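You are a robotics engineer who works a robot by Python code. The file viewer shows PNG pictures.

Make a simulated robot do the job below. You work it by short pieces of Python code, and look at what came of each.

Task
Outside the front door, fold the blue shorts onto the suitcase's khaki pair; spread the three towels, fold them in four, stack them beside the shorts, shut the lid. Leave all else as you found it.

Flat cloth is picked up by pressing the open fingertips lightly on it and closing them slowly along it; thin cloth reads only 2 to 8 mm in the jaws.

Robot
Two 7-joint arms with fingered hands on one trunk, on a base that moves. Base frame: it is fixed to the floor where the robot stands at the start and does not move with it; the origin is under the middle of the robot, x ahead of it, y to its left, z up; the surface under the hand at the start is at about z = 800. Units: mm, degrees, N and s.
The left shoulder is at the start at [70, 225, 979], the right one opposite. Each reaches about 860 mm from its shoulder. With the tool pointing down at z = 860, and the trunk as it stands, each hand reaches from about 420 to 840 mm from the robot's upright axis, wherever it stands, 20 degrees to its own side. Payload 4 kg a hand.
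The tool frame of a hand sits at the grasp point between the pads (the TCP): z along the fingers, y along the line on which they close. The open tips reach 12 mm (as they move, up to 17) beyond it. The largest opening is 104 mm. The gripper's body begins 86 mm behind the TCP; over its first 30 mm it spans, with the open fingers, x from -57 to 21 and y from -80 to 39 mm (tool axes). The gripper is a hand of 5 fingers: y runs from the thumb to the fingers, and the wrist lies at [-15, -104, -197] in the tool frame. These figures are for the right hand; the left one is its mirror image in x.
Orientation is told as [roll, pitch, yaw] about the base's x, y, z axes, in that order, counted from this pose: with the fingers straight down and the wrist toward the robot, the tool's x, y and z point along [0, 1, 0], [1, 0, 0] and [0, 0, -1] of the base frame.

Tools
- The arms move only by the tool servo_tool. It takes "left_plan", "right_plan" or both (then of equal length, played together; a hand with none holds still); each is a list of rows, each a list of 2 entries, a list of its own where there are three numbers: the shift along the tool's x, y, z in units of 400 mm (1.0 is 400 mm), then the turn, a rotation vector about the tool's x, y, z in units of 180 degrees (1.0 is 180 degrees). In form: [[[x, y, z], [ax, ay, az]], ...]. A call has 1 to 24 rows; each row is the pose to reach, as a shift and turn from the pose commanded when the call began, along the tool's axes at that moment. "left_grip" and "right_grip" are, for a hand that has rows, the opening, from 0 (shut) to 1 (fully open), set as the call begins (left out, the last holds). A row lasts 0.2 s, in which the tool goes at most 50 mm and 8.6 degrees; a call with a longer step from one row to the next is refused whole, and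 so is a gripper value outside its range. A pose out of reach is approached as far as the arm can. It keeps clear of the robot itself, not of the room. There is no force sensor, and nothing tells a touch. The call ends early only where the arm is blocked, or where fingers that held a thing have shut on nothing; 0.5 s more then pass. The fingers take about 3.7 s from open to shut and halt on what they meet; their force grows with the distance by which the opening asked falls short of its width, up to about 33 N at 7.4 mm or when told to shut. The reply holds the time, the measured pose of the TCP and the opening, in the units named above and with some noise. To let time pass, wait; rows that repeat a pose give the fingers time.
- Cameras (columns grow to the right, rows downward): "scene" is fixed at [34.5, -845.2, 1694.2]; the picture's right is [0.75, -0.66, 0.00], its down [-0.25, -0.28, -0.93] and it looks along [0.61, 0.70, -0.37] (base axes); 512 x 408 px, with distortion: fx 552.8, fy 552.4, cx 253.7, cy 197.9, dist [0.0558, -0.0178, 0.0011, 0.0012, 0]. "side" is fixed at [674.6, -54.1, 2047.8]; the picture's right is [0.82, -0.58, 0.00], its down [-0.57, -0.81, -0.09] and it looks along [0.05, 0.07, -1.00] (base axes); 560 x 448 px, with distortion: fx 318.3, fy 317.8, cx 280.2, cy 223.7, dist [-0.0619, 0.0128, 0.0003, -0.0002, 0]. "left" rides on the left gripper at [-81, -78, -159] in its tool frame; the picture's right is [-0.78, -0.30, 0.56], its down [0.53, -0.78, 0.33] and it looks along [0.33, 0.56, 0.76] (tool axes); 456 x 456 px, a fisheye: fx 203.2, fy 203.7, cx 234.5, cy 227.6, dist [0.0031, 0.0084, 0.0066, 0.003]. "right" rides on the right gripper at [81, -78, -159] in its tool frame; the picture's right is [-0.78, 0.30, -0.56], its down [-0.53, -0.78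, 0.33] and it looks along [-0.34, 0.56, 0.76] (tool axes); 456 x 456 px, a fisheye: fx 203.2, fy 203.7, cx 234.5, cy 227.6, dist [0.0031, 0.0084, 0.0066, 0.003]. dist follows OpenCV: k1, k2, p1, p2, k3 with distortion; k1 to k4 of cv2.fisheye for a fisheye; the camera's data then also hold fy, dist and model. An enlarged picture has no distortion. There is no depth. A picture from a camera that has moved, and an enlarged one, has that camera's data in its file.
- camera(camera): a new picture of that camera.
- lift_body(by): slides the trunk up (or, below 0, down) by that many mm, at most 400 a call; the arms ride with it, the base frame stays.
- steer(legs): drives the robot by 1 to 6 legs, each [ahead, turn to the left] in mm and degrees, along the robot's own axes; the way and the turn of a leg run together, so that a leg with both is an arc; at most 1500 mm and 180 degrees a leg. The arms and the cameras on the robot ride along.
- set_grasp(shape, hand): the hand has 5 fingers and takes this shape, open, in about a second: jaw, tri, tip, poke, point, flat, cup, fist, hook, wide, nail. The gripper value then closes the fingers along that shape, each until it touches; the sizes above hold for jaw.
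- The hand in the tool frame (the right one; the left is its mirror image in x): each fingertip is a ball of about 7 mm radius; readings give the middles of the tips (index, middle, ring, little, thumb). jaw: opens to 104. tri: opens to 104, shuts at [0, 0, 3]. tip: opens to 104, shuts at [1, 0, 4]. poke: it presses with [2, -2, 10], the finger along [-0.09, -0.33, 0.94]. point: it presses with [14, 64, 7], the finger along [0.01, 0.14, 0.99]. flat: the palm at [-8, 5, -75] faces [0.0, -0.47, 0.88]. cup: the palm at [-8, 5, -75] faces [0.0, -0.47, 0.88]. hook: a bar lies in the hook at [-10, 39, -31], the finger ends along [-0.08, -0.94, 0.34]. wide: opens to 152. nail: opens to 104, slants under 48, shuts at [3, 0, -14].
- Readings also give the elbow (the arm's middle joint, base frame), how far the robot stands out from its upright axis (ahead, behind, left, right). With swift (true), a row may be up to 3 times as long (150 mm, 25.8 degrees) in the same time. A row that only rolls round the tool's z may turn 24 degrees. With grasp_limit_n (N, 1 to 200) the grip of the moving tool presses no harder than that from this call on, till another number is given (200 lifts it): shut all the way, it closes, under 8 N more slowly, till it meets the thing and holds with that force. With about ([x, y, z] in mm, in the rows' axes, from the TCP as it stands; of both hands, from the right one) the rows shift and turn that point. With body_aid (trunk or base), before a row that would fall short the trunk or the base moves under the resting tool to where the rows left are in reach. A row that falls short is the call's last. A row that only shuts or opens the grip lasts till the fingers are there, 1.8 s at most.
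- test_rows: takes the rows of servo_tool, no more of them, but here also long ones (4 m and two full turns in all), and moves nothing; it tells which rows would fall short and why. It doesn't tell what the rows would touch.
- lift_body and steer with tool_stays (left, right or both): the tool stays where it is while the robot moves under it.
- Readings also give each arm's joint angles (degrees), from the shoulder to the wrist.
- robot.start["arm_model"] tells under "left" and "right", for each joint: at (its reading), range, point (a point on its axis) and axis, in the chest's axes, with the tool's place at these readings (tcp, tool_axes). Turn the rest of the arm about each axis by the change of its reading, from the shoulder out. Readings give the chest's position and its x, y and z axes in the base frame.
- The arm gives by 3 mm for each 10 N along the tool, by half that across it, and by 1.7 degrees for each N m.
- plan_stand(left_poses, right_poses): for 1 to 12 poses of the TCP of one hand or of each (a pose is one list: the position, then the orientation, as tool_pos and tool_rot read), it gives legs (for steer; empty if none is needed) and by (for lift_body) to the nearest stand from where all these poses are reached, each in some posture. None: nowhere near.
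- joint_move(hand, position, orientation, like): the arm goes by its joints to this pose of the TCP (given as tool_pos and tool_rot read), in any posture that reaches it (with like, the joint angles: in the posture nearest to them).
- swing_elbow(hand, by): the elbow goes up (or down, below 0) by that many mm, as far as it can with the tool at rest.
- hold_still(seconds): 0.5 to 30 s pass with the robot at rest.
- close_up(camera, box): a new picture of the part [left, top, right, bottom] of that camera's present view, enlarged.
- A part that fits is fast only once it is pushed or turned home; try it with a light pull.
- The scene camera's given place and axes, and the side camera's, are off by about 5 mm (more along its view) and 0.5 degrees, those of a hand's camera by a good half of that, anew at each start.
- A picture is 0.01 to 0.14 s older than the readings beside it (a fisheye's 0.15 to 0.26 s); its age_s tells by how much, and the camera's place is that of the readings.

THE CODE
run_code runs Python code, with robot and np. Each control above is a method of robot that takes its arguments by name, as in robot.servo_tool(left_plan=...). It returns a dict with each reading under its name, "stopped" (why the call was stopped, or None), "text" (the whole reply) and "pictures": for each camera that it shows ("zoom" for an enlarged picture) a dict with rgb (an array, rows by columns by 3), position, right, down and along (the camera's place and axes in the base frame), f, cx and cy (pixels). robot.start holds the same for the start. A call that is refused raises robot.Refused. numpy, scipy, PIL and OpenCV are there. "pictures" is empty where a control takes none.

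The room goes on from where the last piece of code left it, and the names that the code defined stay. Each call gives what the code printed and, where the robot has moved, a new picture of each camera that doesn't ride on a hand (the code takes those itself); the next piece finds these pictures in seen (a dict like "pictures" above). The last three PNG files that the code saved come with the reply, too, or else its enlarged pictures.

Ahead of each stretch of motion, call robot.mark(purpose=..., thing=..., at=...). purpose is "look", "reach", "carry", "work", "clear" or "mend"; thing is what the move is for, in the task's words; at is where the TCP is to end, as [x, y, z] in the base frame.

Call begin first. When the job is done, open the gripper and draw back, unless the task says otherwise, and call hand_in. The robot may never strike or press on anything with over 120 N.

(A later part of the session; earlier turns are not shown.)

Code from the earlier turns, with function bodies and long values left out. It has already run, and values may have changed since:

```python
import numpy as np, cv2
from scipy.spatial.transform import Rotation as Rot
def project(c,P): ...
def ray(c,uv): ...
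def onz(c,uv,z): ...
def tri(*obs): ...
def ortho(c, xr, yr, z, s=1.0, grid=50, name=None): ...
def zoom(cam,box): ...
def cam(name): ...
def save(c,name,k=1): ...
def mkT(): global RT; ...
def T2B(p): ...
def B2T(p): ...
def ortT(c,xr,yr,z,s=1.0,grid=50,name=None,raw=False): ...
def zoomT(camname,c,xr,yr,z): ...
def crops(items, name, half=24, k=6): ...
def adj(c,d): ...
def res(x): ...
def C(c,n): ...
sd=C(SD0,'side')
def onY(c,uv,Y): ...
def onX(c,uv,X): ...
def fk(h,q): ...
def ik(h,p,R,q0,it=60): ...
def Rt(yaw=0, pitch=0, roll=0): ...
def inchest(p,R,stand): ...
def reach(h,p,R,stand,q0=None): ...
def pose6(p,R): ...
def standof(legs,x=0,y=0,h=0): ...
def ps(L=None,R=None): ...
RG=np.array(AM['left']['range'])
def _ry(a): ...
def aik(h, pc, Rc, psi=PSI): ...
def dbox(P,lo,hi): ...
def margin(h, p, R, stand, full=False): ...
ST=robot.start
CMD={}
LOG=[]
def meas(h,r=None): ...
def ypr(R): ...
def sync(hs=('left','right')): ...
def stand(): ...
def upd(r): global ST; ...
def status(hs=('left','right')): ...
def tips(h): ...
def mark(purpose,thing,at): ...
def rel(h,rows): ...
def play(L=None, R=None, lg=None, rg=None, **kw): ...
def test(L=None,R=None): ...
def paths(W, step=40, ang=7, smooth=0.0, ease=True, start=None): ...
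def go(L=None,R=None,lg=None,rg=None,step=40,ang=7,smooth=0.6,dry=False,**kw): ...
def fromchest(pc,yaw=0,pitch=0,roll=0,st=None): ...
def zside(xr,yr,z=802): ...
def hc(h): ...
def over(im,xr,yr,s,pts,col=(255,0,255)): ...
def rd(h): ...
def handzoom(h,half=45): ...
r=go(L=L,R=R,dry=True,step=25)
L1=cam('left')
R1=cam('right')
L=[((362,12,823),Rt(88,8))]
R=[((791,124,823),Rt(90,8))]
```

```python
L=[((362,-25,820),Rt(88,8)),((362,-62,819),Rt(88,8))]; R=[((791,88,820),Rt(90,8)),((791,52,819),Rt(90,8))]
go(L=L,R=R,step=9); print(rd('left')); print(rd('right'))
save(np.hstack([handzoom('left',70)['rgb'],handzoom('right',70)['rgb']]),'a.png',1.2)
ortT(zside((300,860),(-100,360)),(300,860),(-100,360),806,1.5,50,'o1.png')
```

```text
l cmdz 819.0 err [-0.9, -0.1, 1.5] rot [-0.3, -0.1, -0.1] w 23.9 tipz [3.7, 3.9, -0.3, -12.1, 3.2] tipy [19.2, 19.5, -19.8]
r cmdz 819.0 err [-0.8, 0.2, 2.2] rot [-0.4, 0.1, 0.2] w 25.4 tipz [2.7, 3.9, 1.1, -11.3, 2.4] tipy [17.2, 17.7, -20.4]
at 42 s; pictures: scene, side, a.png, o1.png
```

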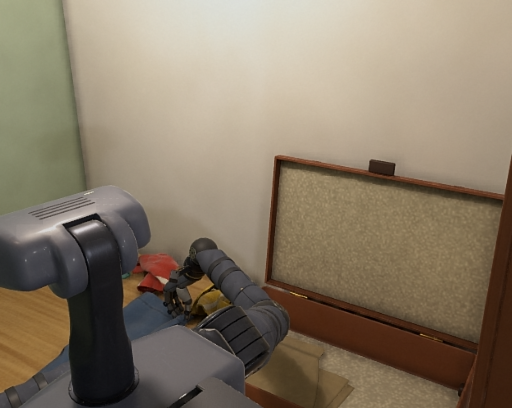

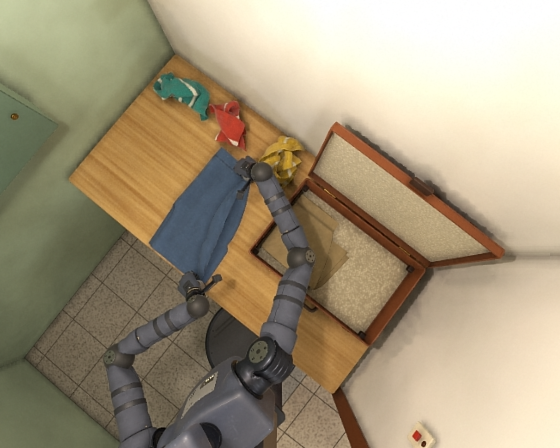

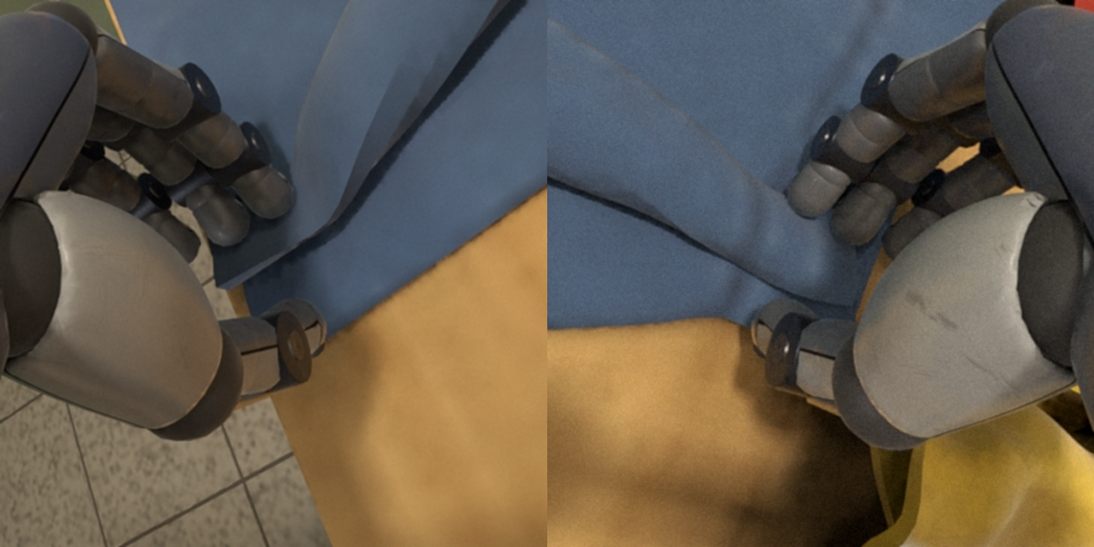

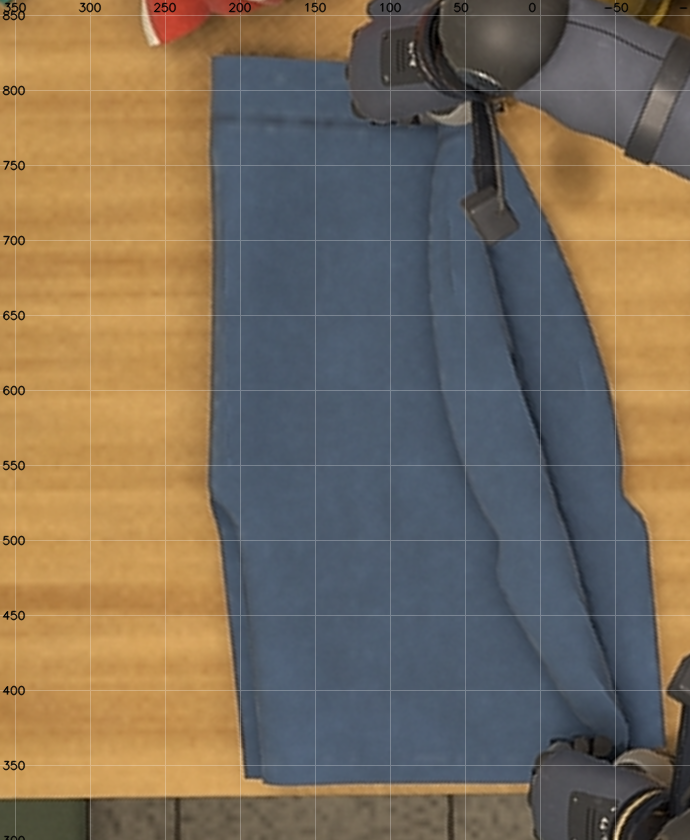

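```python
best=[]
for X in (80,120,160):
  for Y in (-150,-110,-70,-30):
    zc=1150; r1=[];r2=[]
    for hd in range(-10,41,10):
        st=(X,Y,hd,zc)
        r1.append((round(float(min(margin('left',(578,180,815),Rt(-45),st),margin('left',(578,180,815),Rt(-12),st),margin('right',(580,48,817),Rt(15),st),margin('right',(578,-15,815),Rt(12),st),margin('left',(600,180,1170),Rt(-12,-30),st),margin('right',(600,-15,1170),Rt(12,-30),st))),1),hd))
    for hd in range(-40,11,10):
        st=(X,Y,hd,zc)
        r2.append((round(float(min(margin('left',(660,-210,832),Rt(-12),st),margin('right',(660,-405,832),Rt(12),st),margin('left',(885,-210,1050),Rt(-12,-15),st),margin('right',(885,-405,1050),Rt(12,-15),st))),1),hd))
    print((X,Y),sorted(r1,reverse=True)[:3],sorted(r2,reverse=True)[:3])
```

```text
(80, -150) [(26.1, 10), (25.0, 20), (17.3, 30)] [(2.3, -10), (0.9, 0), (-99.0, 10)]
(80, -110) [(24.1, 10), (18.9, 20), (17.5, 0)] [(-99.0, 10), (-99.0, 0), (-99.0, -10)]
(80, -70) [(21.1, 10), (15.0, 0), (13.5, 20)] [(-99.0, 10), (-99.0, 0), (-99.0, -10)]
(80, -30) [(16.2, 10), (13.4, 0), (8.9, 20)] [(-99.0, 10), (-99.0, 0), (-99.0, -10)]
(120, -150) [(18.6, 20), (18.5, 10), (14.1, 0)] [(22.1, -10), (19.3, 0), (1.9, -20)]
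(120, -110) [(16.8, 10), (14.4, 20), (11.0, 0)] [(19.2, -10), (10.8, 0), (-99.0, 10)]
(120, -70) [(14.6, 10), (8.7, 20), (8.2, 0)] [(15.0, -10), (1.3, 0), (-99.0, 10)]
(120, -30) [(10.6, 10), (6.5, 0), (3.7, 20)] [(9.5, -10), (-99.0, 10), (-99.0, 0)]
(160, -150) [(9.3, 20), (8.8, 10), (7.8, 30)] [(32.4, -10), (24.7, 0), (21.7, -20)]
(160, -110) [(7.1, 10), (6.0, 20), (5.0, 0)] [(34.5, -10), (21.5, 0), (18.8, -20)]
(160, -70) [(5.5, 10), (2.7, 20), (1.9, 0)] [(31.3, -10), (14.7, -20), (13.6, 0)]
(160, -30) [(3.8, 10), (0.1, 0), (-0.6, 20)] [(23.6, -10), (9.3, -20), (3.5, 0)]
at 42 s; pictures: none, as the robot has not moved
```

```python
tgt=(120,-150,5,1150)
def carryover(p,R,tg):
    # the pose now that becomes (p,R) once the base stands at tg
    pc,Rc,_=inchest(p,R,tg); X,Y,hd,zc=stand(); Rz=Rot.from_euler('z',hd,degrees=True).as_matrix()
    return Rz@pc+[X,Y,tg[3]],Rz@Rc
pl=carryover((570,185,900),Rt(-45),tgt); pr=carryover((575,20,900),Rt(15),tgt); print(pl[0],ypr(pl[1]),pr[0],ypr(pr[1]))
L=[((362,-58,880),Rt(86,5)),((200,30,910),Rt(62)),pl]; R=[((788,55,885),Rt(90,5)),((480,90,915),Rt(90)),pr]
r=go(L=L,R=R,dry=True)
if 'every row is in reach' in r['text']:
    mark('clear','blue shorts',pr[0])
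    go(L=L,R=R,lg=45,rg=104); status()
    ortT(zside((300,860),(-120,300)),(300,860),(-120,300),806,1.5,50,'o1.png')
```

```text
[-58.87652065  89.13984283 900.        ] [30.8  0.   0. ] [102.30821312  53.51005755 900.        ] [90.8  0.   0. ]
every row is in reach
left fingertips at the last pose, as now bent (base frame): [[-64.0, 79.0, 897.0], [-77.0, 90.0, 897.0], [-89.0, 102.0, 901.0], [-97.0, 114.0, 914.0], [-95.0, 54.0, 898.0]]
right fingertips at the last pose, as now bent (base frame): [[72.0, 95.0, 898.0], [89.0, 100.0, 897.0], [103.0, 106.0, 900.0], [118.0, 112.0, 913.0], [89.0, 60.0, 898.0]]
STOPPED: stopped in row 13 (right hand): the arm was blocked; the commanded pose is now the measured one
time: 44.6
left_tool_pos: [162.1, 82.4, 909.2]
left_tool_rot: [0.2, 0.0, 74.9]
left_gripper_width: 45.0
left_shape: jaw
left_fingertips: [[-5.6, 29.2, 3.9], [11.2, 30.3, 4.5], [28.4, 29.3, 0.6], [41.9, 31.5, -12.3], [0.3, -29.5, 3.6]]
left_joint angles: [79.7, 38.6, -88.1, 126.4, 46.4, -76.7, 69.5]
left_elbow: [-184.0, -85.0, 1104.0]
right_tool_pos: [408.0, 206.1, 912.3]
right_tool_rot: [0.0, 0.1,
t 44.6 stand [158.2, -428.7, 80.8, 1151.0]
  left [178.5, 34.5, 909.2] [58.9, 0.0, 0.2] err [0.0, 0.0, 0.0] w 45.0 elbow [-200.0, -31.0, 1104.0] q [80, 39, -88, 126, 46, -77, 70]
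  right [449.0, 85.7, 912.3] [89.7, 0.1, 0.0] err [0.0, 0.0, 0.0] w 97.0 elbow [602.0, -243.0, 950.0] q [39, 36, -29, 113, 37, -92, 29]
at 45 s; pictures: scene, side, o1.png
```

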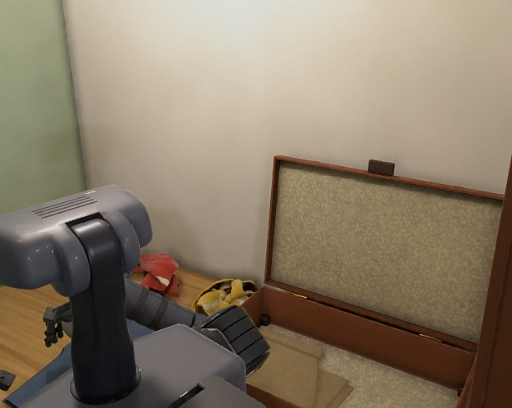

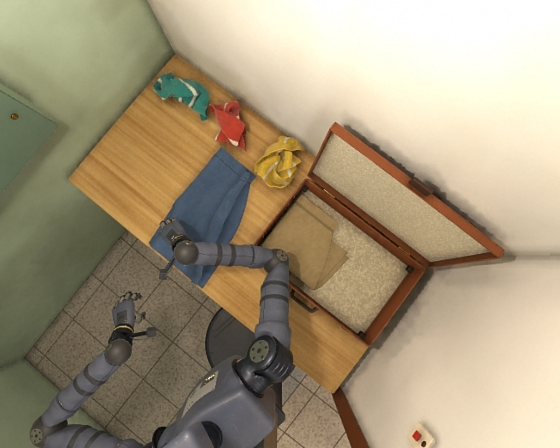

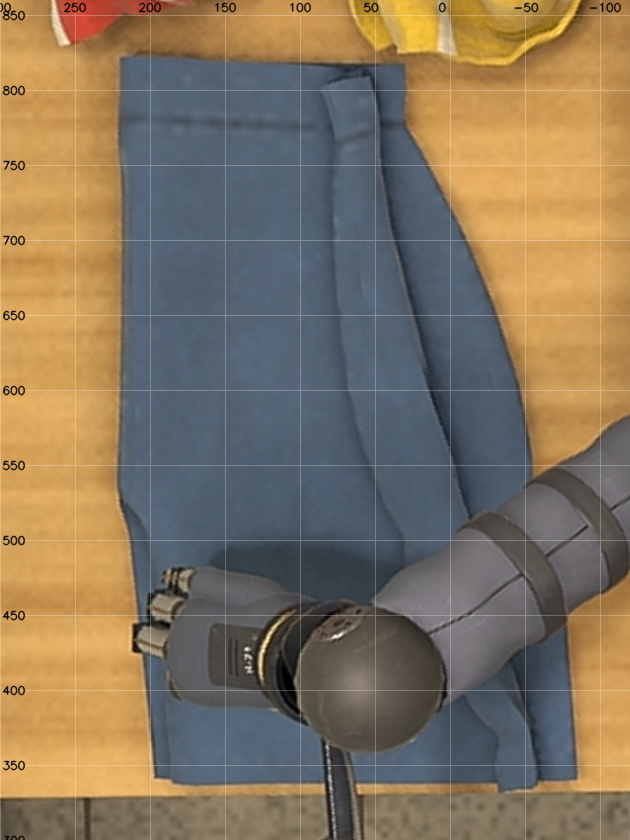

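```python
print(LOG[-1]['text'][-600:])
mark('mend','suitcase',CMD['right'][0])
upd(robot.swing_elbow(hand='right',by=170)); sync(); status()
now=C(cam('side'),'side')
a=ortT(sd,(500,1060),(-760,-100),909,0.9,50); b=ortT(now,(500,1060),(-760,-100),909,0.9,50)
save(np.hstack([a,b]),'a.png'); save(cv2.absdiff(a,b),'b.png',1.5)
```

```text
0.4, -59.6, 0.6]]
right_joint angles: [38.8, 36.0, -29.0, 113.2, 36.6, -92.0, 29.4]
right_elbow: [646.0, -68.0, 950.0]
left joints allow a turn about the tool's z of: [230.0, -100.0]
right joints allow a turn about the tool's z of: [40.0, -200.0]
trunk travel left (down, up): [-646.0, 294.0]
robot x, y, heading: [267.0, -369.7, 96.7]
stands out: [630.0, 270.0, 480.0, 490.0]
chest position: [270.2, -368.5, 1151.0]
chest axes: [[-0.1182, 0.993, -0.001], [-0.993, -0.1182, 0.0022], [0.002, 0.0012, 1.0]]
stopped in row 13 (right hand): the arm was blocked; the commanded pose is now the measured one
t 46.4 stand [155.5, -429.2, 80.8, 1151.2]
  left [176.6, 34.4, 908.8] [59.0, -0.1, 0.1] err [0.0, 0.0, 0.0] w 45.0 elbow [-200.0, -31.0, 1103.0] q [80, 38, -88, 126, 46, -77, 70]
  right [447.6, 85.1, 913.2] [89.7, 0.1, -0.2] err [0.0, 0.0, 0.0] w 97.0 elbow [679.0, -240.0, 1124.0] q [82, 56, -87, 113, 54, -65, 56]
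at 46 s; pictures: scene, side, a.png, b.png
```

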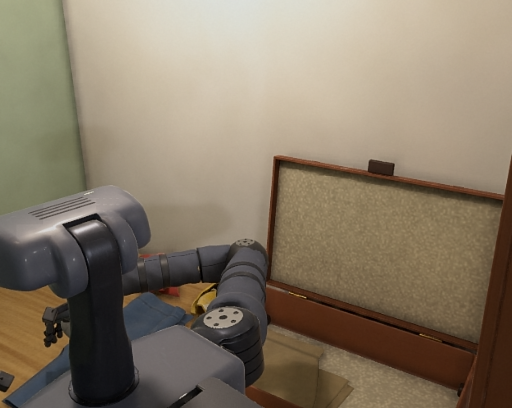

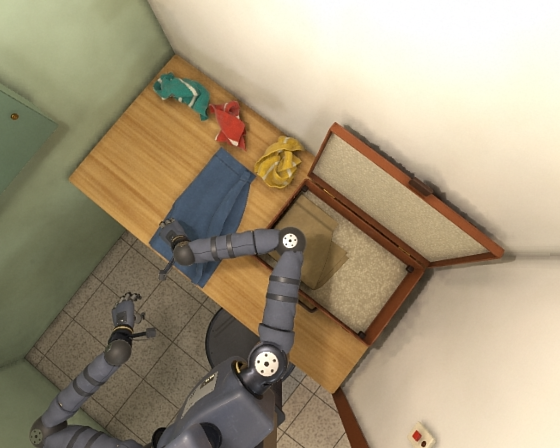

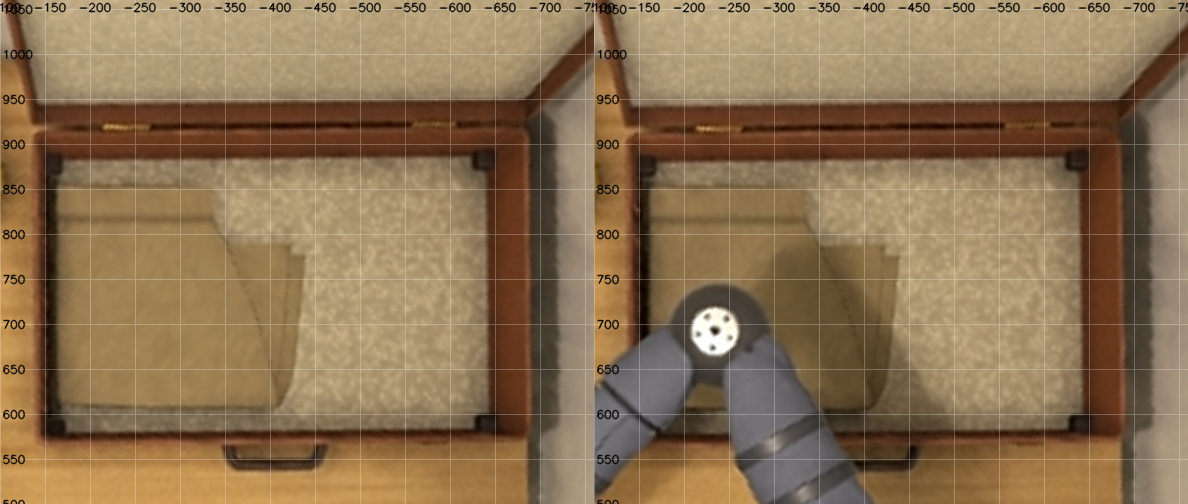

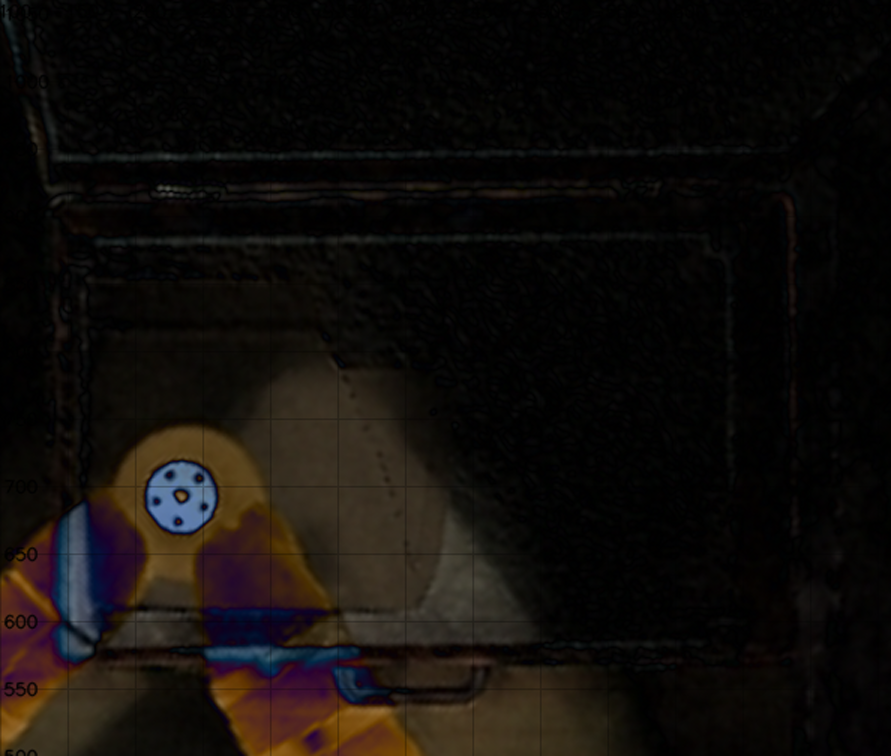

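```python
def simarm(h,q0,rows,st,w=np.ones(7),kn=0.0,ref=None,sub=2):
    q=np.array(q0,float); out=[]; mid=RG.mean(1) if ref is None else ref; hw=(RG[:,1]-RG[:,0])/2
    for p,R in rows:
        pc,Rc,Rz=inchest(p,R,st)
        for k in range(sub+1):
            P,Rr,pts,axs=fk(h,q); e=np.r_[pc-P,200*Rot.from_matrix(Rc@Rr.T).as_rotvec()]
            if k<sub: e=e/(sub-k)
            J=np.vstack([np.cross(axs,P-pts).T,200*axs.T]); Ji=(w[:,None]*J.T)@np.linalg.inv((J*w)@J.T+30*np.eye(6))
            dq=Ji@e+(np.eye(7)-Ji@J)@(-kn*(q-mid)/hw*(k<sub))
            q=np.clip(q+np.degrees(dq),RG[:,0],RG[:,1])
        pts=fk(h,q)[2]@Rz.T+[st[0],st[1],st[3]]; out.append((q.copy(),pts[1],pts[3],pts[5]))
    return out
def stof(r):
    p=B2T(r['chest position']); a=B2T(r['chest axes'][0]); return (p[0],p[1],np.degrees(np.arctan2(a[1],a[0])),p[2])
for i in range(1,len(LOG)-1):
    a,b=LOG[i-1],LOG[i]
    if np.abs(np.subtract(stof(a),stof(b))).max()>5 or i==1: continue
    for h in CMD:
        if np.linalg.norm(meas(h,a)[0]-meas(h,b)[0])<60: continue
        rows=paths({h:[meas(h,b)]},start={h:meas(h,a)})[h]
        print(i,h,'real',B2T(b[h+'_elbow']).round(),[(kn,simarm(h,a[h+'_joint angles'],rows,stof(a),kn=kn)[-1][2].round().tolist()) for kn in (0,0.02,0.06)])
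```

```text
2 left real [ 433.  198. 1279.] [(0, [433.0, 198.0, 1280.0]), (0.02, [448.0, 210.0, 1235.0]), (0.06, [459.0, 215.0, 1162.0])]
4 left real [  78.  332. 1163.] [(0, [80.0, 332.0, 1166.0]), (0.02, [71.0, 334.0, 1148.0]), (0.06, [61.0, 334.0, 1115.0])]
4 right real [711.  45. 987.] [(0, [711.0, 45.0, 986.0]), (0.02, [714.0, 43.0, 990.0]), (0.06, [718.0, 41.0, 996.0])]
11 left real [  57.  324. 1242.] [(0, [59.0, 322.0, 1244.0]), (0.02, [54.0, 329.0, 1219.0]), (0.06, [53.0, 336.0, 1175.0])]
11 right real [ 736.   -6. 1006.] [(0, [736.0, -6.0, 1006.0]), (0.02, [737.0, -7.0, 1008.0]), (0.06, [738.0, -8.0, 1011.0])]
14 left real [  49.  -35. 1029.] [(0, [94.0, -29.0, 1166.0]), (0.02, [77.0, -21.0, 1129.0]), (0.06, [57.0, -25.0, 1065.0])]
14 right real [ 651. -295.  977.] [(0, [652.0, -295.0, 977.0]), (0.02, [652.0, -295.0, 977.0]), (0.06, [651.0, -294.0, 976.0])]
17 left real [  49.  -43. 1013.] [(0, [48.0, -43.0, 1012.0]), (0.02, [48.0, -45.0, 1007.0]), (0.06, [47.0, -49.0, 998.0])]
17 right real [ 667. -301.  999.] [(0, [667.0, -302.0, 999.0]), (0.02, [667.0, -302.0, 998.0]), (0.06, [666.0, -301.0, 998.0])]
18 left real [-200.  -31. 1104.] [(0, [-198.0, -32.0, 1092.0]), (0.02, [-197.0, -35.0, 1075.0]), (0.06, [-192.0, -42.0, 1046.0])]
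18 right real [ 602. -243.  950.] [(0, [601.0, -245.0, 948.0]), (0.02, [606.0, -246.0, 953.0]), (0.06, [615.0, -246.0, 963.0])]
at 46 s; pictures: none, as the robot has not moved
```

```python
OBS={'table':((328,-740,760),(1025,645,800)),'front':((567,-686,800),(577,-138,909)),'back':((904,-686,800),(914,-138,909)),'cleft':((567,-147,800),(914,-137,909)),'cright':((567,-686,800),(914,-676,909)),
'wallB':((1025,-800,0),(1200,800,2500)),'wallL':((-950,645,0),(1200,800,2500)),'wallR':((290,-950,0),(1200,-745,2500)),'box':((0,533,1153),(517,700,1900))}
LIDA=[101.3]
def dlid(P):
    a=np.radians(LIDA[0]); u=np.array([-np.cos(a),0,np.sin(a)]); n=np.array([np.sin(a),0,np.cos(a)]); d=P-np.array([917,0,909.])
    return dbox(np.stack([d@u,d[...,1],d@n],-1),(0,-690,0),(355,-134,30))
def handpts(h,p,R,w):
    s=1 if h=='right' else -1; k=w/2+7
    A=np.array([[6,k,4,7],[-11,k,4,7],[-27,k,0,7],[-42,k+2,-12,7],[0,-k,3,7],[10,k*0.55+30,-35,11],[-45,k*0.55+27,-45,11],[10,25,-85,15],[-43,25,-85,15],[0,-k*0.5-22,-35,12],[0,-k*0.3-28,-85,24],[-15,-25,-115,38],[-15,-60,-140,42],[81,-78,-159,24],[35,-78,-165,12]],float)
    A[:,0]*=s; return A[:,:3]@R.T+p,A[:,3]
def clear(h,rows,w=None,st=None,q0=None,verbose=True):
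    st=st or stand(); sim=simarm(h,ST[h+'_joint angles'] if q0 is None else q0,rows,st); w=ST[h+'_gripper_width'] if w is None else w
    t=np.linspace(0,1,9)[:,None]; ba=(1e9,); bh=(1e9,)
    for i,((q,S_,E,W),(p,R)) in enumerate(zip(sim,rows)):
        A=np.vstack([S_*(1-t)+E*t,E*(1-t)+W*t]); H,hr=handpts(h,p,R,w)
        for k in list(OBS)+['lid']:
            f=dlid if k=='lid' else (lambda P:dbox(P,*OBS[k]))
            d=f(A).min()-55
            if d<ba[0]: ba=(round(d),k,i)
            dd=f(H)-hr
            if k=='table': dd=dd[5:]
            if dd.min()<bh[0]: bh=(round(dd.min()),k,i)
    Q=np.array([s[0] for s in sim]); jm=np.minimum(Q-RG[:,0],RG[:,1]-Q).min(0)
    if verbose: print(h,'arm clearance',ba,'hand',bh,'joint margin',round(jm.min()),'j',jm.argmin()+1,'end elbow',sim[-1][2].round().tolist())
    return ba[0],bh[0],sim
def go(L=None,R=None,lg=None,rg=None,step=40,ang=7,smooth=0.6,dry=False,amin=15,hmin=3,**kw):
    W={h:w for h,w in (('left',L),('right',R)) if w}; o=paths(W,step,ang,smooth); ok=True
    for h in o:
        g={'left':lg,'right':rg}[h]; a,b,_=clear(h,o[h],None if g is None else max(g,ST[h+'_gripper_width']))
        ok&=(a>=amin and b>=hmin)
    A={}
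    for h,v in o.items():
        idx=np.unique(np.linspace(0,len(v)-1,min(24,len(v))).round().astype(int)); A[h+'_plan']=rel(h,[v[i] for i in idx])
    t=robot.test_rows(**A)['text']
    if 'every row is in reach' not in t: ok=False; print(t)
    if dry: print('ok' if ok else 'NOT OK',len(next(iter(o.values()))),'rows'); return ok
    if not ok: raise RuntimeError('move not made: check failed')
    r=play(o.get('left'),o.get('right'),lg,rg,**kw)
    if r.get('stopped'): status(); raise RuntimeError('stopped')
    return r
pl=carryover((570,185,900),Rt(-45),tgt); pr=carryover((575,20,900),Rt(15),tgt)
mark('reach','blue shorts',(578,48,817))
go(L=[pl],R=[pr]); status()
```

```text
left arm clearance (329, 'table', 0) hand (183, 'table', 0) joint margin 16 j 4 end elbow [-355.0, -186.0, 1137.0]
right arm clearance (141, 'cleft', 5) hand (132, 'table', 3) joint margin 24 j 2 end elbow [429.0, -73.0, 1094.0]
t 48.9 stand [155.6, -429.0, 80.8, 1150.8]
  left [-59.4, 89.1, 900.0] [31.1, 0.1, -0.1] err [-0.6, -0.1, 0.0] w 45.0 elbow [-355.0, -187.0, 1135.0] q [79, 78, -88, 112, 97, -48, -20]
  right [102.0, 53.6, 899.1] [90.7, 0.1, -0.3] err [-0.4, -0.1, -0.9] w 97.0 elbow [427.0, -74.0, 1091.0] q [80, 1, -90, 100, 43, -91, 88]
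at 49 s; pictures: scene, side
```

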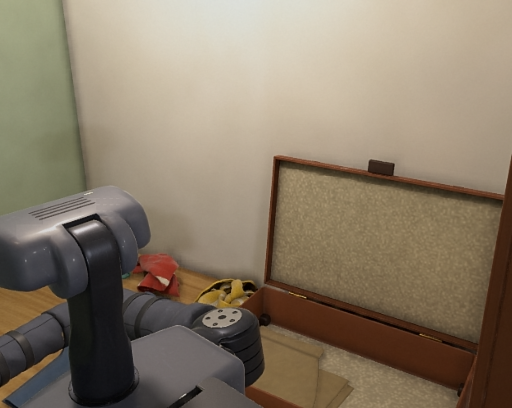

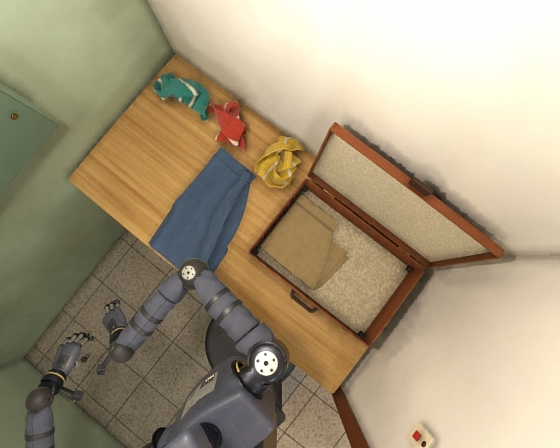

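```python
SH1=zside((320,840),(-110,240))
upd(robot.steer(legs=[[284,33],[0,-109]])); sync(); status()
ortT(SH1,(320,840),(-110,240),806,1.6,50,'o1.png')
L1=cam('left'); R1=cam('right')
save(np.hstack([L1['rgb'],R1['rgb']]),'b.png',1.3)
```

```text
t 57.5 stand [122.3, -160.4, 3.1, 1152.0]
  left [581.9, 159.6, 900.2] [-47.0, 0.1, -0.1] err [0.0, 0.0, 0.0] w 45.0 elbow [250.0, 390.0, 1136.0] q [79, 78, -88, 112, 97, -48, -21]
  right [582.3, -4.8, 899.8] [13.1, 0.0, -0.3] err [0.0, 0.0, 0.0] w 97.0 elbow [528.0, -350.0, 1094.0] q [80, 1, -90, 100, 43, -91, 88]
at 58 s; pictures: scene, side, o1.png, b.png
```

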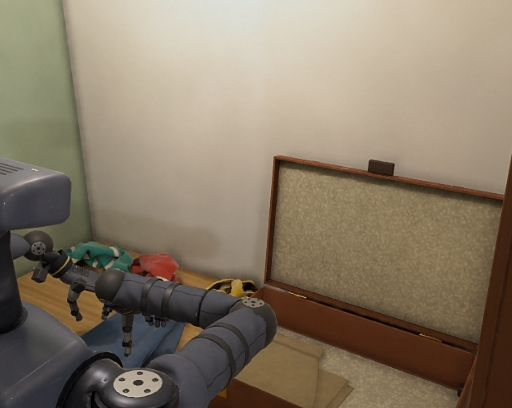

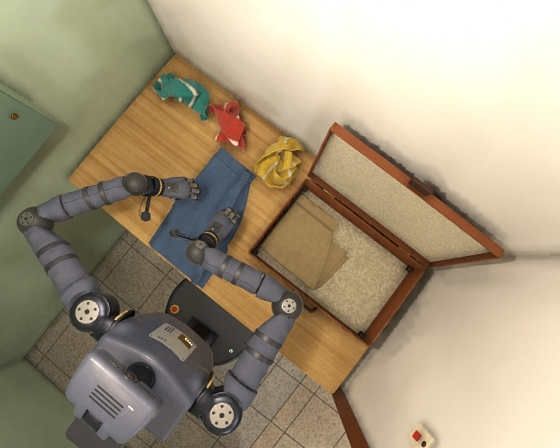

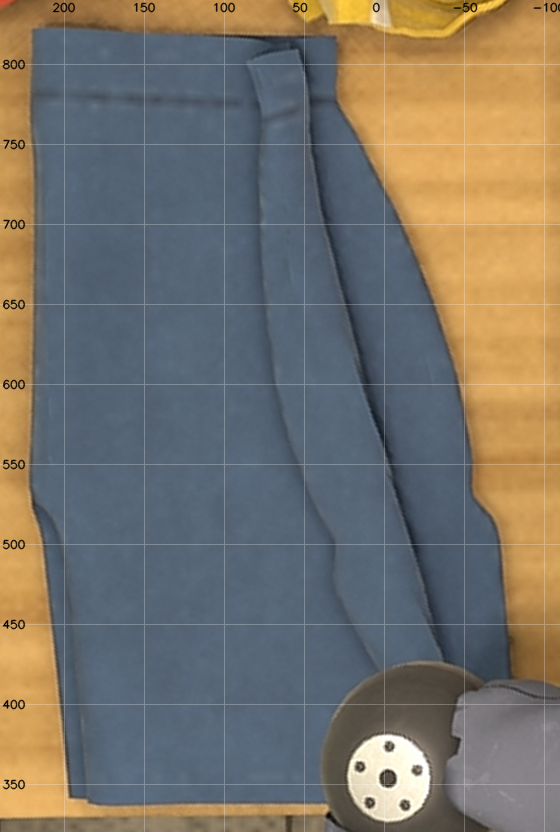

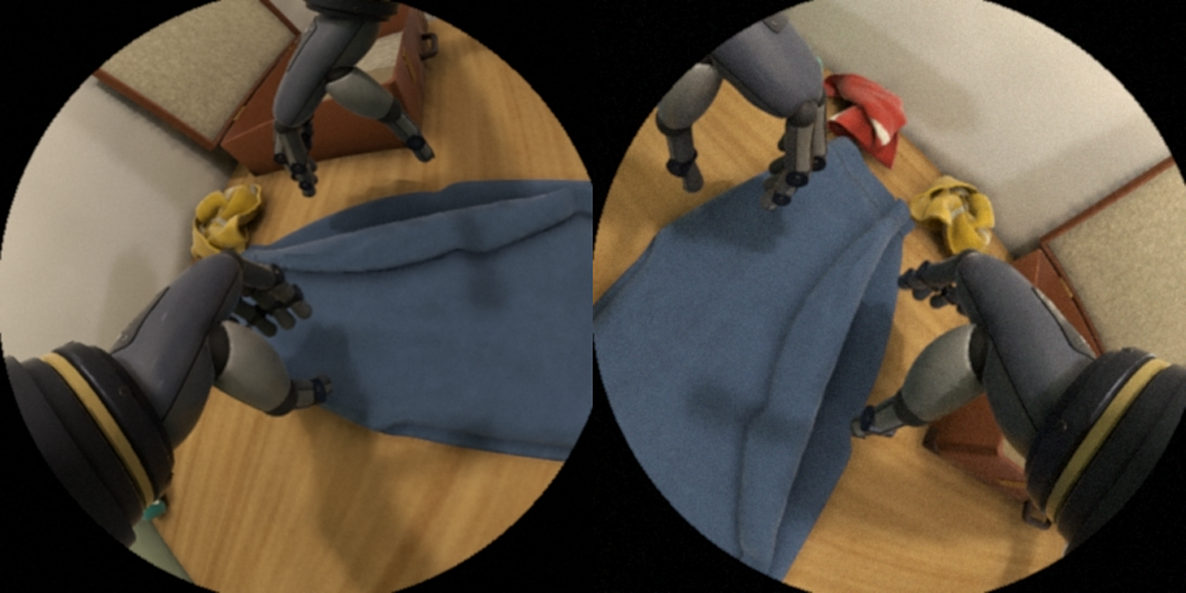

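```python
mark('reach','blue shorts',(578,48,817))
go(L=[((585,168,835),Rt(-47)),((585,168,814),Rt(-47))],R=[((578,49,838),Rt(15)),((578,49,817.5),Rt(15))],step=[30,10]); print(rd('left')); print(rd('right'))
mark('work','blue shorts',(607,-62,816))
go(R=[((595,-12,817.2),Rt(15)),((607,-62,816),Rt(15))],step=12); print(rd('left')); print(rd('right'))
L1=cam('left'); R1=cam('right')
save(np.hstack([L1['rgb'],R1['rgb']]),'b.png',1.3)
ortT(zside((320,840),(-110,240)),(320,840),(-110,240),806,1.6,50,'o1.png')
```

```text
left arm clearance (89, 'box', 0) hand (37, 'table', 5) joint margin 32 j 4 end elbow [263.0, 386.0, 1115.0]
right arm clearance (89, 'cleft', 5) hand (40, 'table', 5) joint margin 15 j 2 end elbow [509.0, -300.0, 1052.0]
l cmdz 814.0 err [0.4, -0.4, 1.8] rot [-0.1, -0.0, -0.0] w 45.0 tipz [3.9, 3.5, 0.6, -12.3, 3.6] tipy [29.2, 29.1, -29.5]
r cmdz 817.5 err [-0.0, -0.4, 1.0] rot [-0.3, -0.1, 0.1] w 97.0 tipz [3.9, 4.1, 0.2, -17.8, 0.6] tipy [58.9, 59.0, -59.6]
right arm clearance (66, 'cleft', 10) hand (20, 'cleft', 10) joint margin 16 j 2 end elbow [509.0, -414.0, 1029.0]
l cmdz 814.0 err [0.5, -0.3, 1.8] rot [-0.1, -0.0, 0.1] w 44.3 tipz [3.9, 3.5, -0.4, -12.9, 2.1] tipy [29.2, 29.1, -28.2]
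r cmdz 816.0 err [-0.6, -0.3, 0.1] rot [-0.2, -0.0, 0.1] w 96.7 tipz [3.2, 4.1, 0.2, -17.8, 0.6] tipy [58.7, 59.0, -59.6]
at 63 s; pictures: scene, side, b.png, o1.png
```

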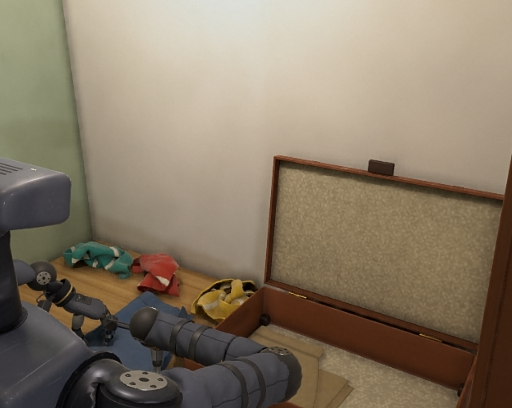

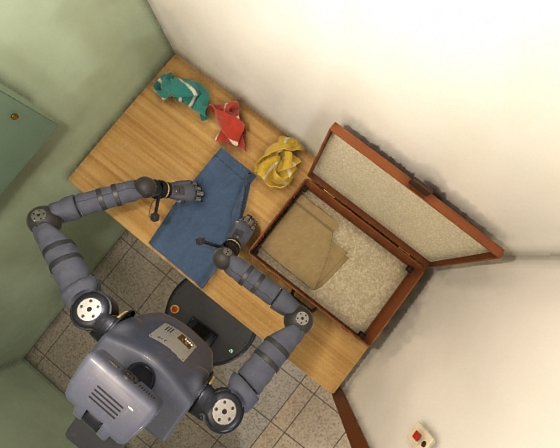

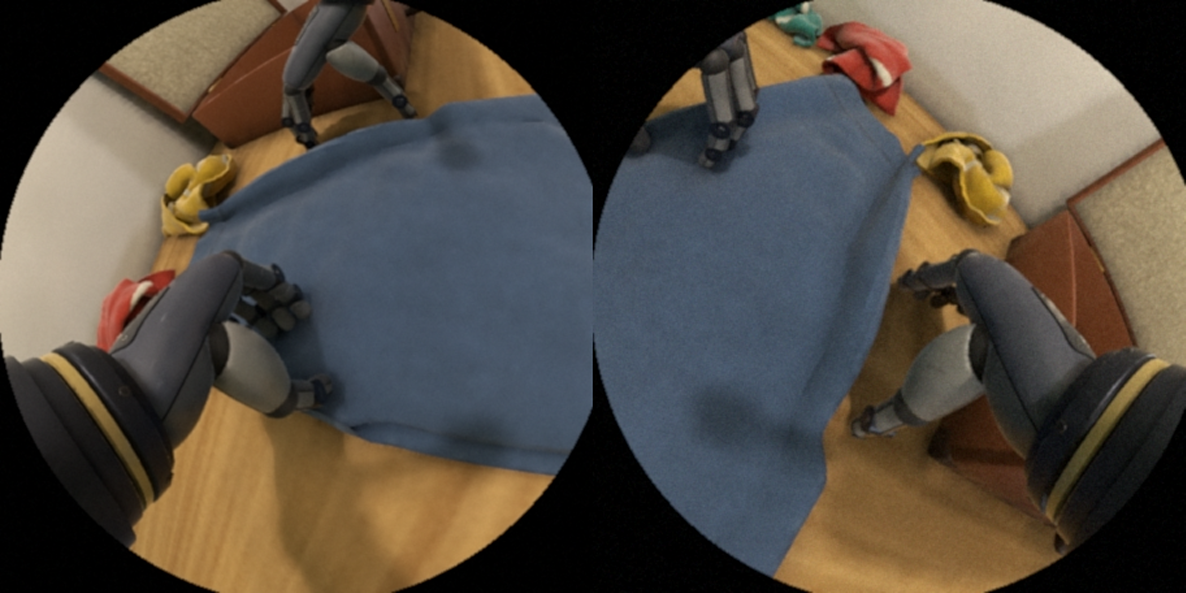

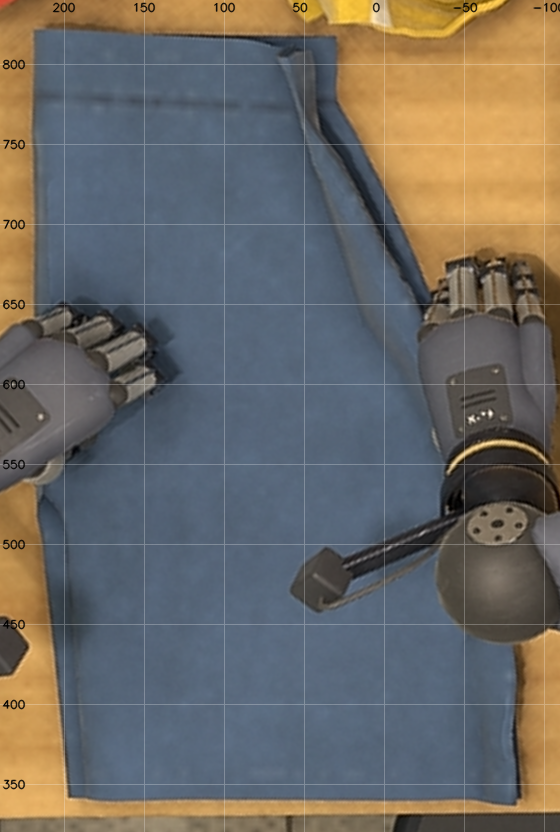

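```python
mark('reach','blue shorts',(578,-14,814))
go(L=[((585,170,835),Rt(-42)),((578,183,838),Rt(-18)),((578,183,813.5),Rt(-13))],R=[((604,-58,838),Rt(15)),((578,-14,838),Rt(13)),((578,-14,813.5),Rt(13))],lg=50,rg=50,step=[12,12,6],ang=6,smooth=0.8)
print(rd('left')); print(rd('right'))
play(L=[CMD['left']]*3,R=[CMD['right']]*3,lg=0,rg=0); print(rd('left')); print(rd('right'))
save(np.hstack([handzoom('left',70)['rgb'],handzoom('right',70)['rgb']]),'a.png',1.2)
```

```text
left arm clearance (89, 'box', 6) hand (36, 'table', 11) joint margin 26 j 4 end elbow [242.0, 390.0, 1117.0]
right arm clearance (70, 'front', 11) hand (24, 'cleft', 0) joint margin 26 j 6 end elbow [505.0, -362.0, 1017.0]
l cmdz 813.5 err [0.4, -1.1, 2.5] rot [-0.3, -0.1, 0.3] w 49.6 tipz [3.9, 4.6, 0.1, -12.5, 2.7] tipy [31.3, 32.6, -33.2]
r cmdz 813.5 err [0.0, 0.3, 2.3] rot [-0.5, 0.0, -0.2] w 49.6 tipz [2.9, 4.0, 1.4, -12.4, 3.1] tipy [32.0, 31.9, -32.7]
l cmdz 813.5 err [0.9, -1.3, 3.3] rot [-0.3, -0.1, 0.2] w 0.0 tipz [3.4, 5.3, 0.8, -12.6, 2.8] tipy [3.9, 3.3, -10.8]
r cmdz 813.5 err [0.4, -0.5, 2.7] rot [-0.4, -0.1, -0.2] w 0.0 tipz [2.9, 5.8, 0.0, -11.9, 2.0] tipy [12.4, 3.1, -2.7]
at 69 s; pictures: scene, side, a.png
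```

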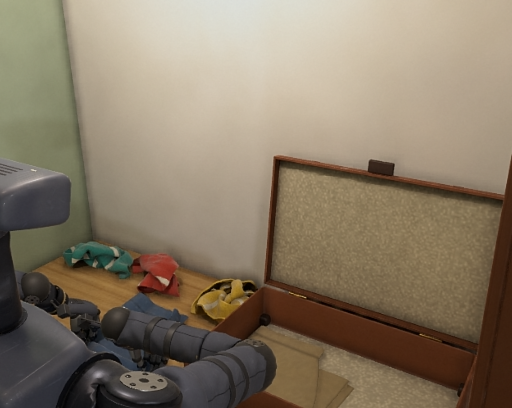

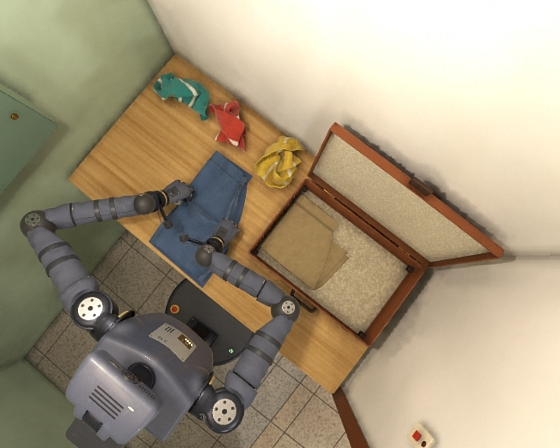

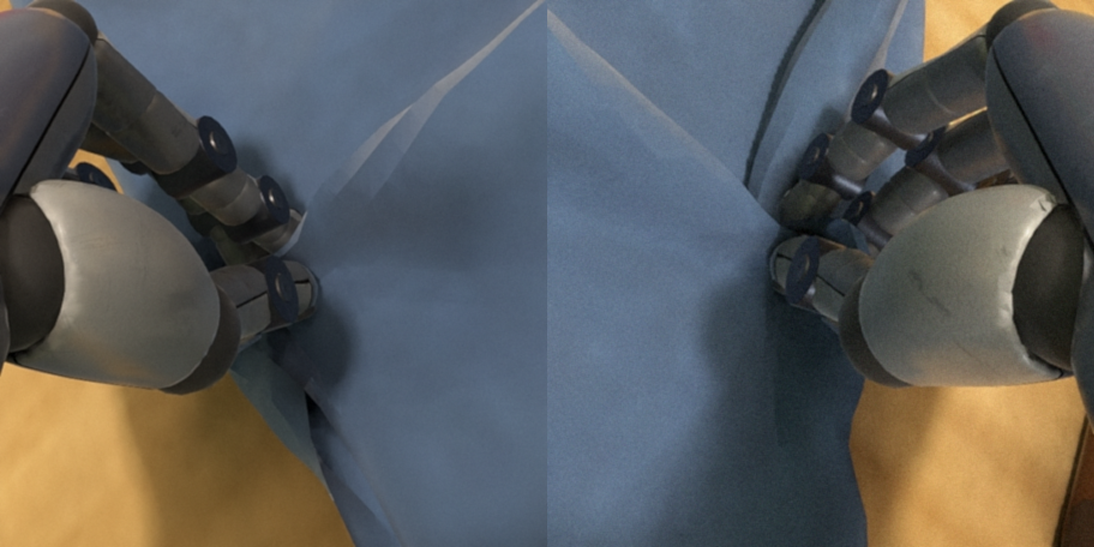

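```python
mark('carry','blue shorts',(660,-405,832))
go(L=[((578,184,830),Rt(-13)),((578,186,950),Rt(-13))],R=[((578,-15,830),Rt(13)),((578,-17,950),Rt(13))],step=[8,20]); status(); print(rd('left')); print(rd('right'))
save(np.hstack([cam('left')['rgb'],cam('right')['rgb']]),'b.png',1.3)
save(zoom('scene',[60,250,260,408]),'a.png',1.5)
ortT(zside((320,840),(-110,240)),(320,840),(-110,240),806,1.4,50,'o1.png')
```

```text
left arm clearance (83, 'box', 8) hand (40, 'table', 0) joint margin 21 j 4 end elbow [220.0, 395.0, 1145.0]
right arm clearance (72, 'front', 0) hand (40, 'table', 0) joint margin 16 j 6 end elbow [527.0, -356.0, 1086.0]
t 71.4 stand [122.9, -160.7, 3.1, 1151.8]
  left [578.1, 185.2, 949.8] [-13.2, 0.0, -0.1] err [0.1, -0.8, -0.2] w 0.0 elbow [221.0, 396.0, 1144.0] q [79, 83, -79, 124, 72, -57, 29]
  right [578.0, -17.0, 950.2] [13.2, -0.1, -0.1] err [0.0, 0.0, 0.2] w 0.0 elbow [527.0, -356.0, 1086.0] q [78, 2, -80, 104, 42, -100, 82]
l cmdz 950.0 err [0.1, -0.8, -0.2] rot [0.0, -0.1, 0.2] w 0.0 tipz [4.9, 4.6, 0.7, -12.6, 3.8] tipy [4.2, 4.7, -10.1]
r cmdz 950.0 err [0.0, 0.0, 0.2] rot [-0.1, -0.1, -0.2] w 0.0 tipz [2.8, 5.3, 0.0, -11.9, 0.5] tipy [13.2, 1.9, -1.3]
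at 72 s; pictures: scene, side, b.png, a.png, o1.png
```

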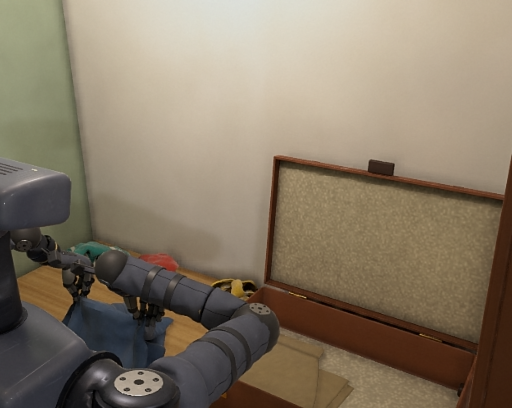

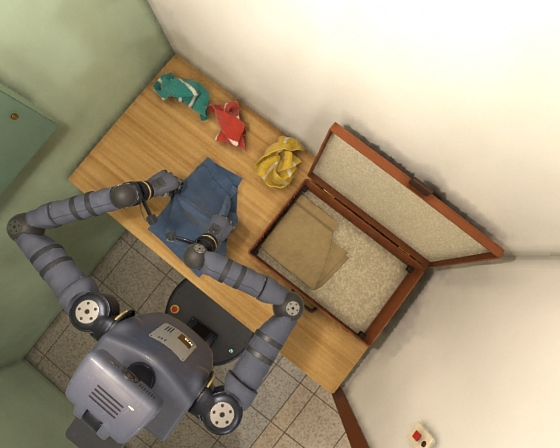

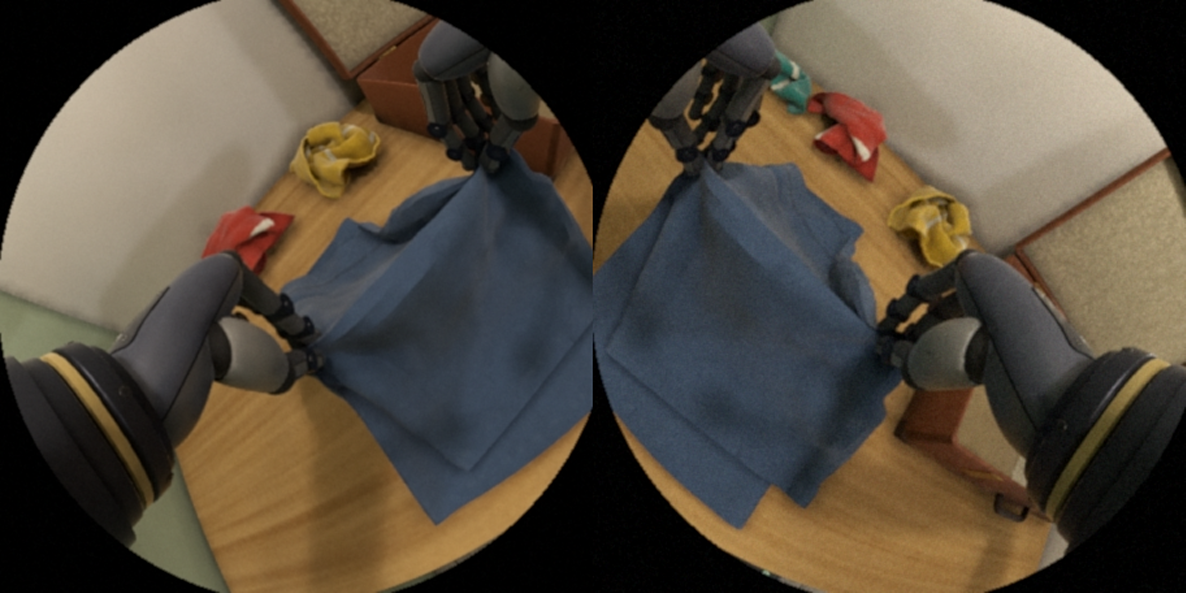

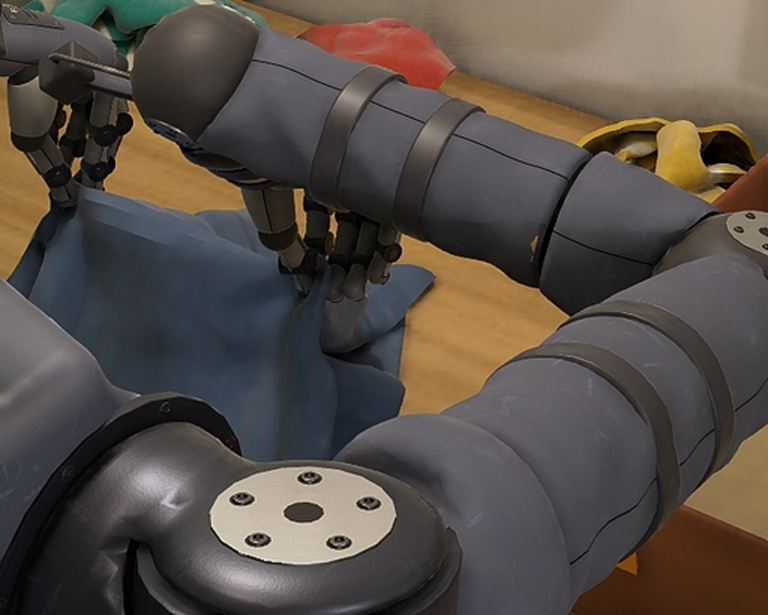

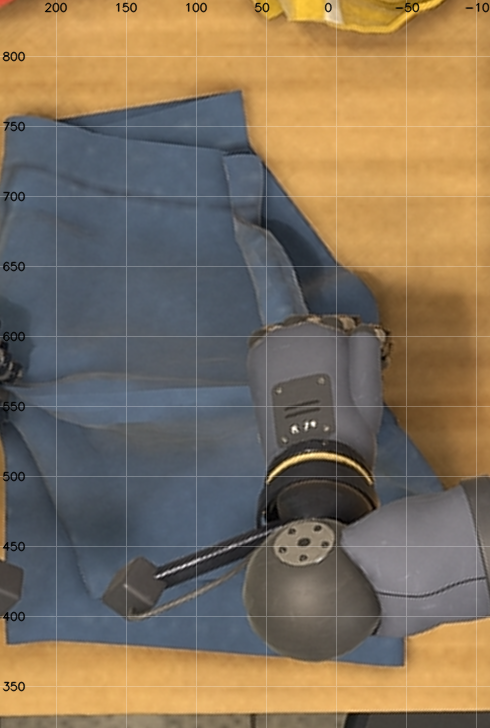

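```python
mark('mend','blue shorts',(545,-17,828))
go(L=[((548,184,828),Rt(-13))],R=[((545,-17,828),Rt(13))],step=18)
play(L=[CMD['left']]*2,R=[CMD['right']]*2,lg=35,rg=35)
go(L=[((545,190,880),Rt(-13)),((600,240,930),Rt(-10))],R=[((542,-22,880),Rt(13)),((600,-70,935),Rt(10))],step=30); status()
ortT(zside((320,840),(-110,280)),(320,840),(-110,280),806,1.6,50,'o1.png')
save(np.hstack([cam('left')['rgb'],cam('right')['rgb']]),'b.png',1.3)
```

```text
left arm clearance (82, 'box', 0) hand (51, 'table', 8) joint margin 19 j 4 end elbow [214.0, 396.0, 1128.0]
right arm clearance (72, 'front', 8) hand (51, 'table', 8) joint margin 16 j 6 end elbow [508.0, -360.0, 1021.0]
left arm clearance (81, 'box', 2) hand (65, 'table', 0) joint margin 18 j 4 end elbow [215.0, 396.0, 1143.0]
right arm clearance (76, 'front', 0) hand (40, 'cleft', 4) joint margin 17 j 6 end elbow [525.0, -407.0, 1076.0]
t 76.9 stand [122.7, -160.8, 3.1, 1152.0]
  left [600.7, 239.3, 930.2] [-10.3, 0.0, -0.2] err [0.7, -0.7, 0.2] w 35.0 elbow [215.0, 396.0, 1141.0] q [74, 84, -78, 114, 75, -52, 21]
  right [600.6, -70.7, 935.1] [10.0, -0.1, 0.2] err [0.6, -0.7, 0.1] w 33.5 elbow [526.0, -409.0, 1077.0] q [76, 11, -80, 109, 42, -98, 82]
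at 77 s; pictures: scene, side, o1.png, b.png
```

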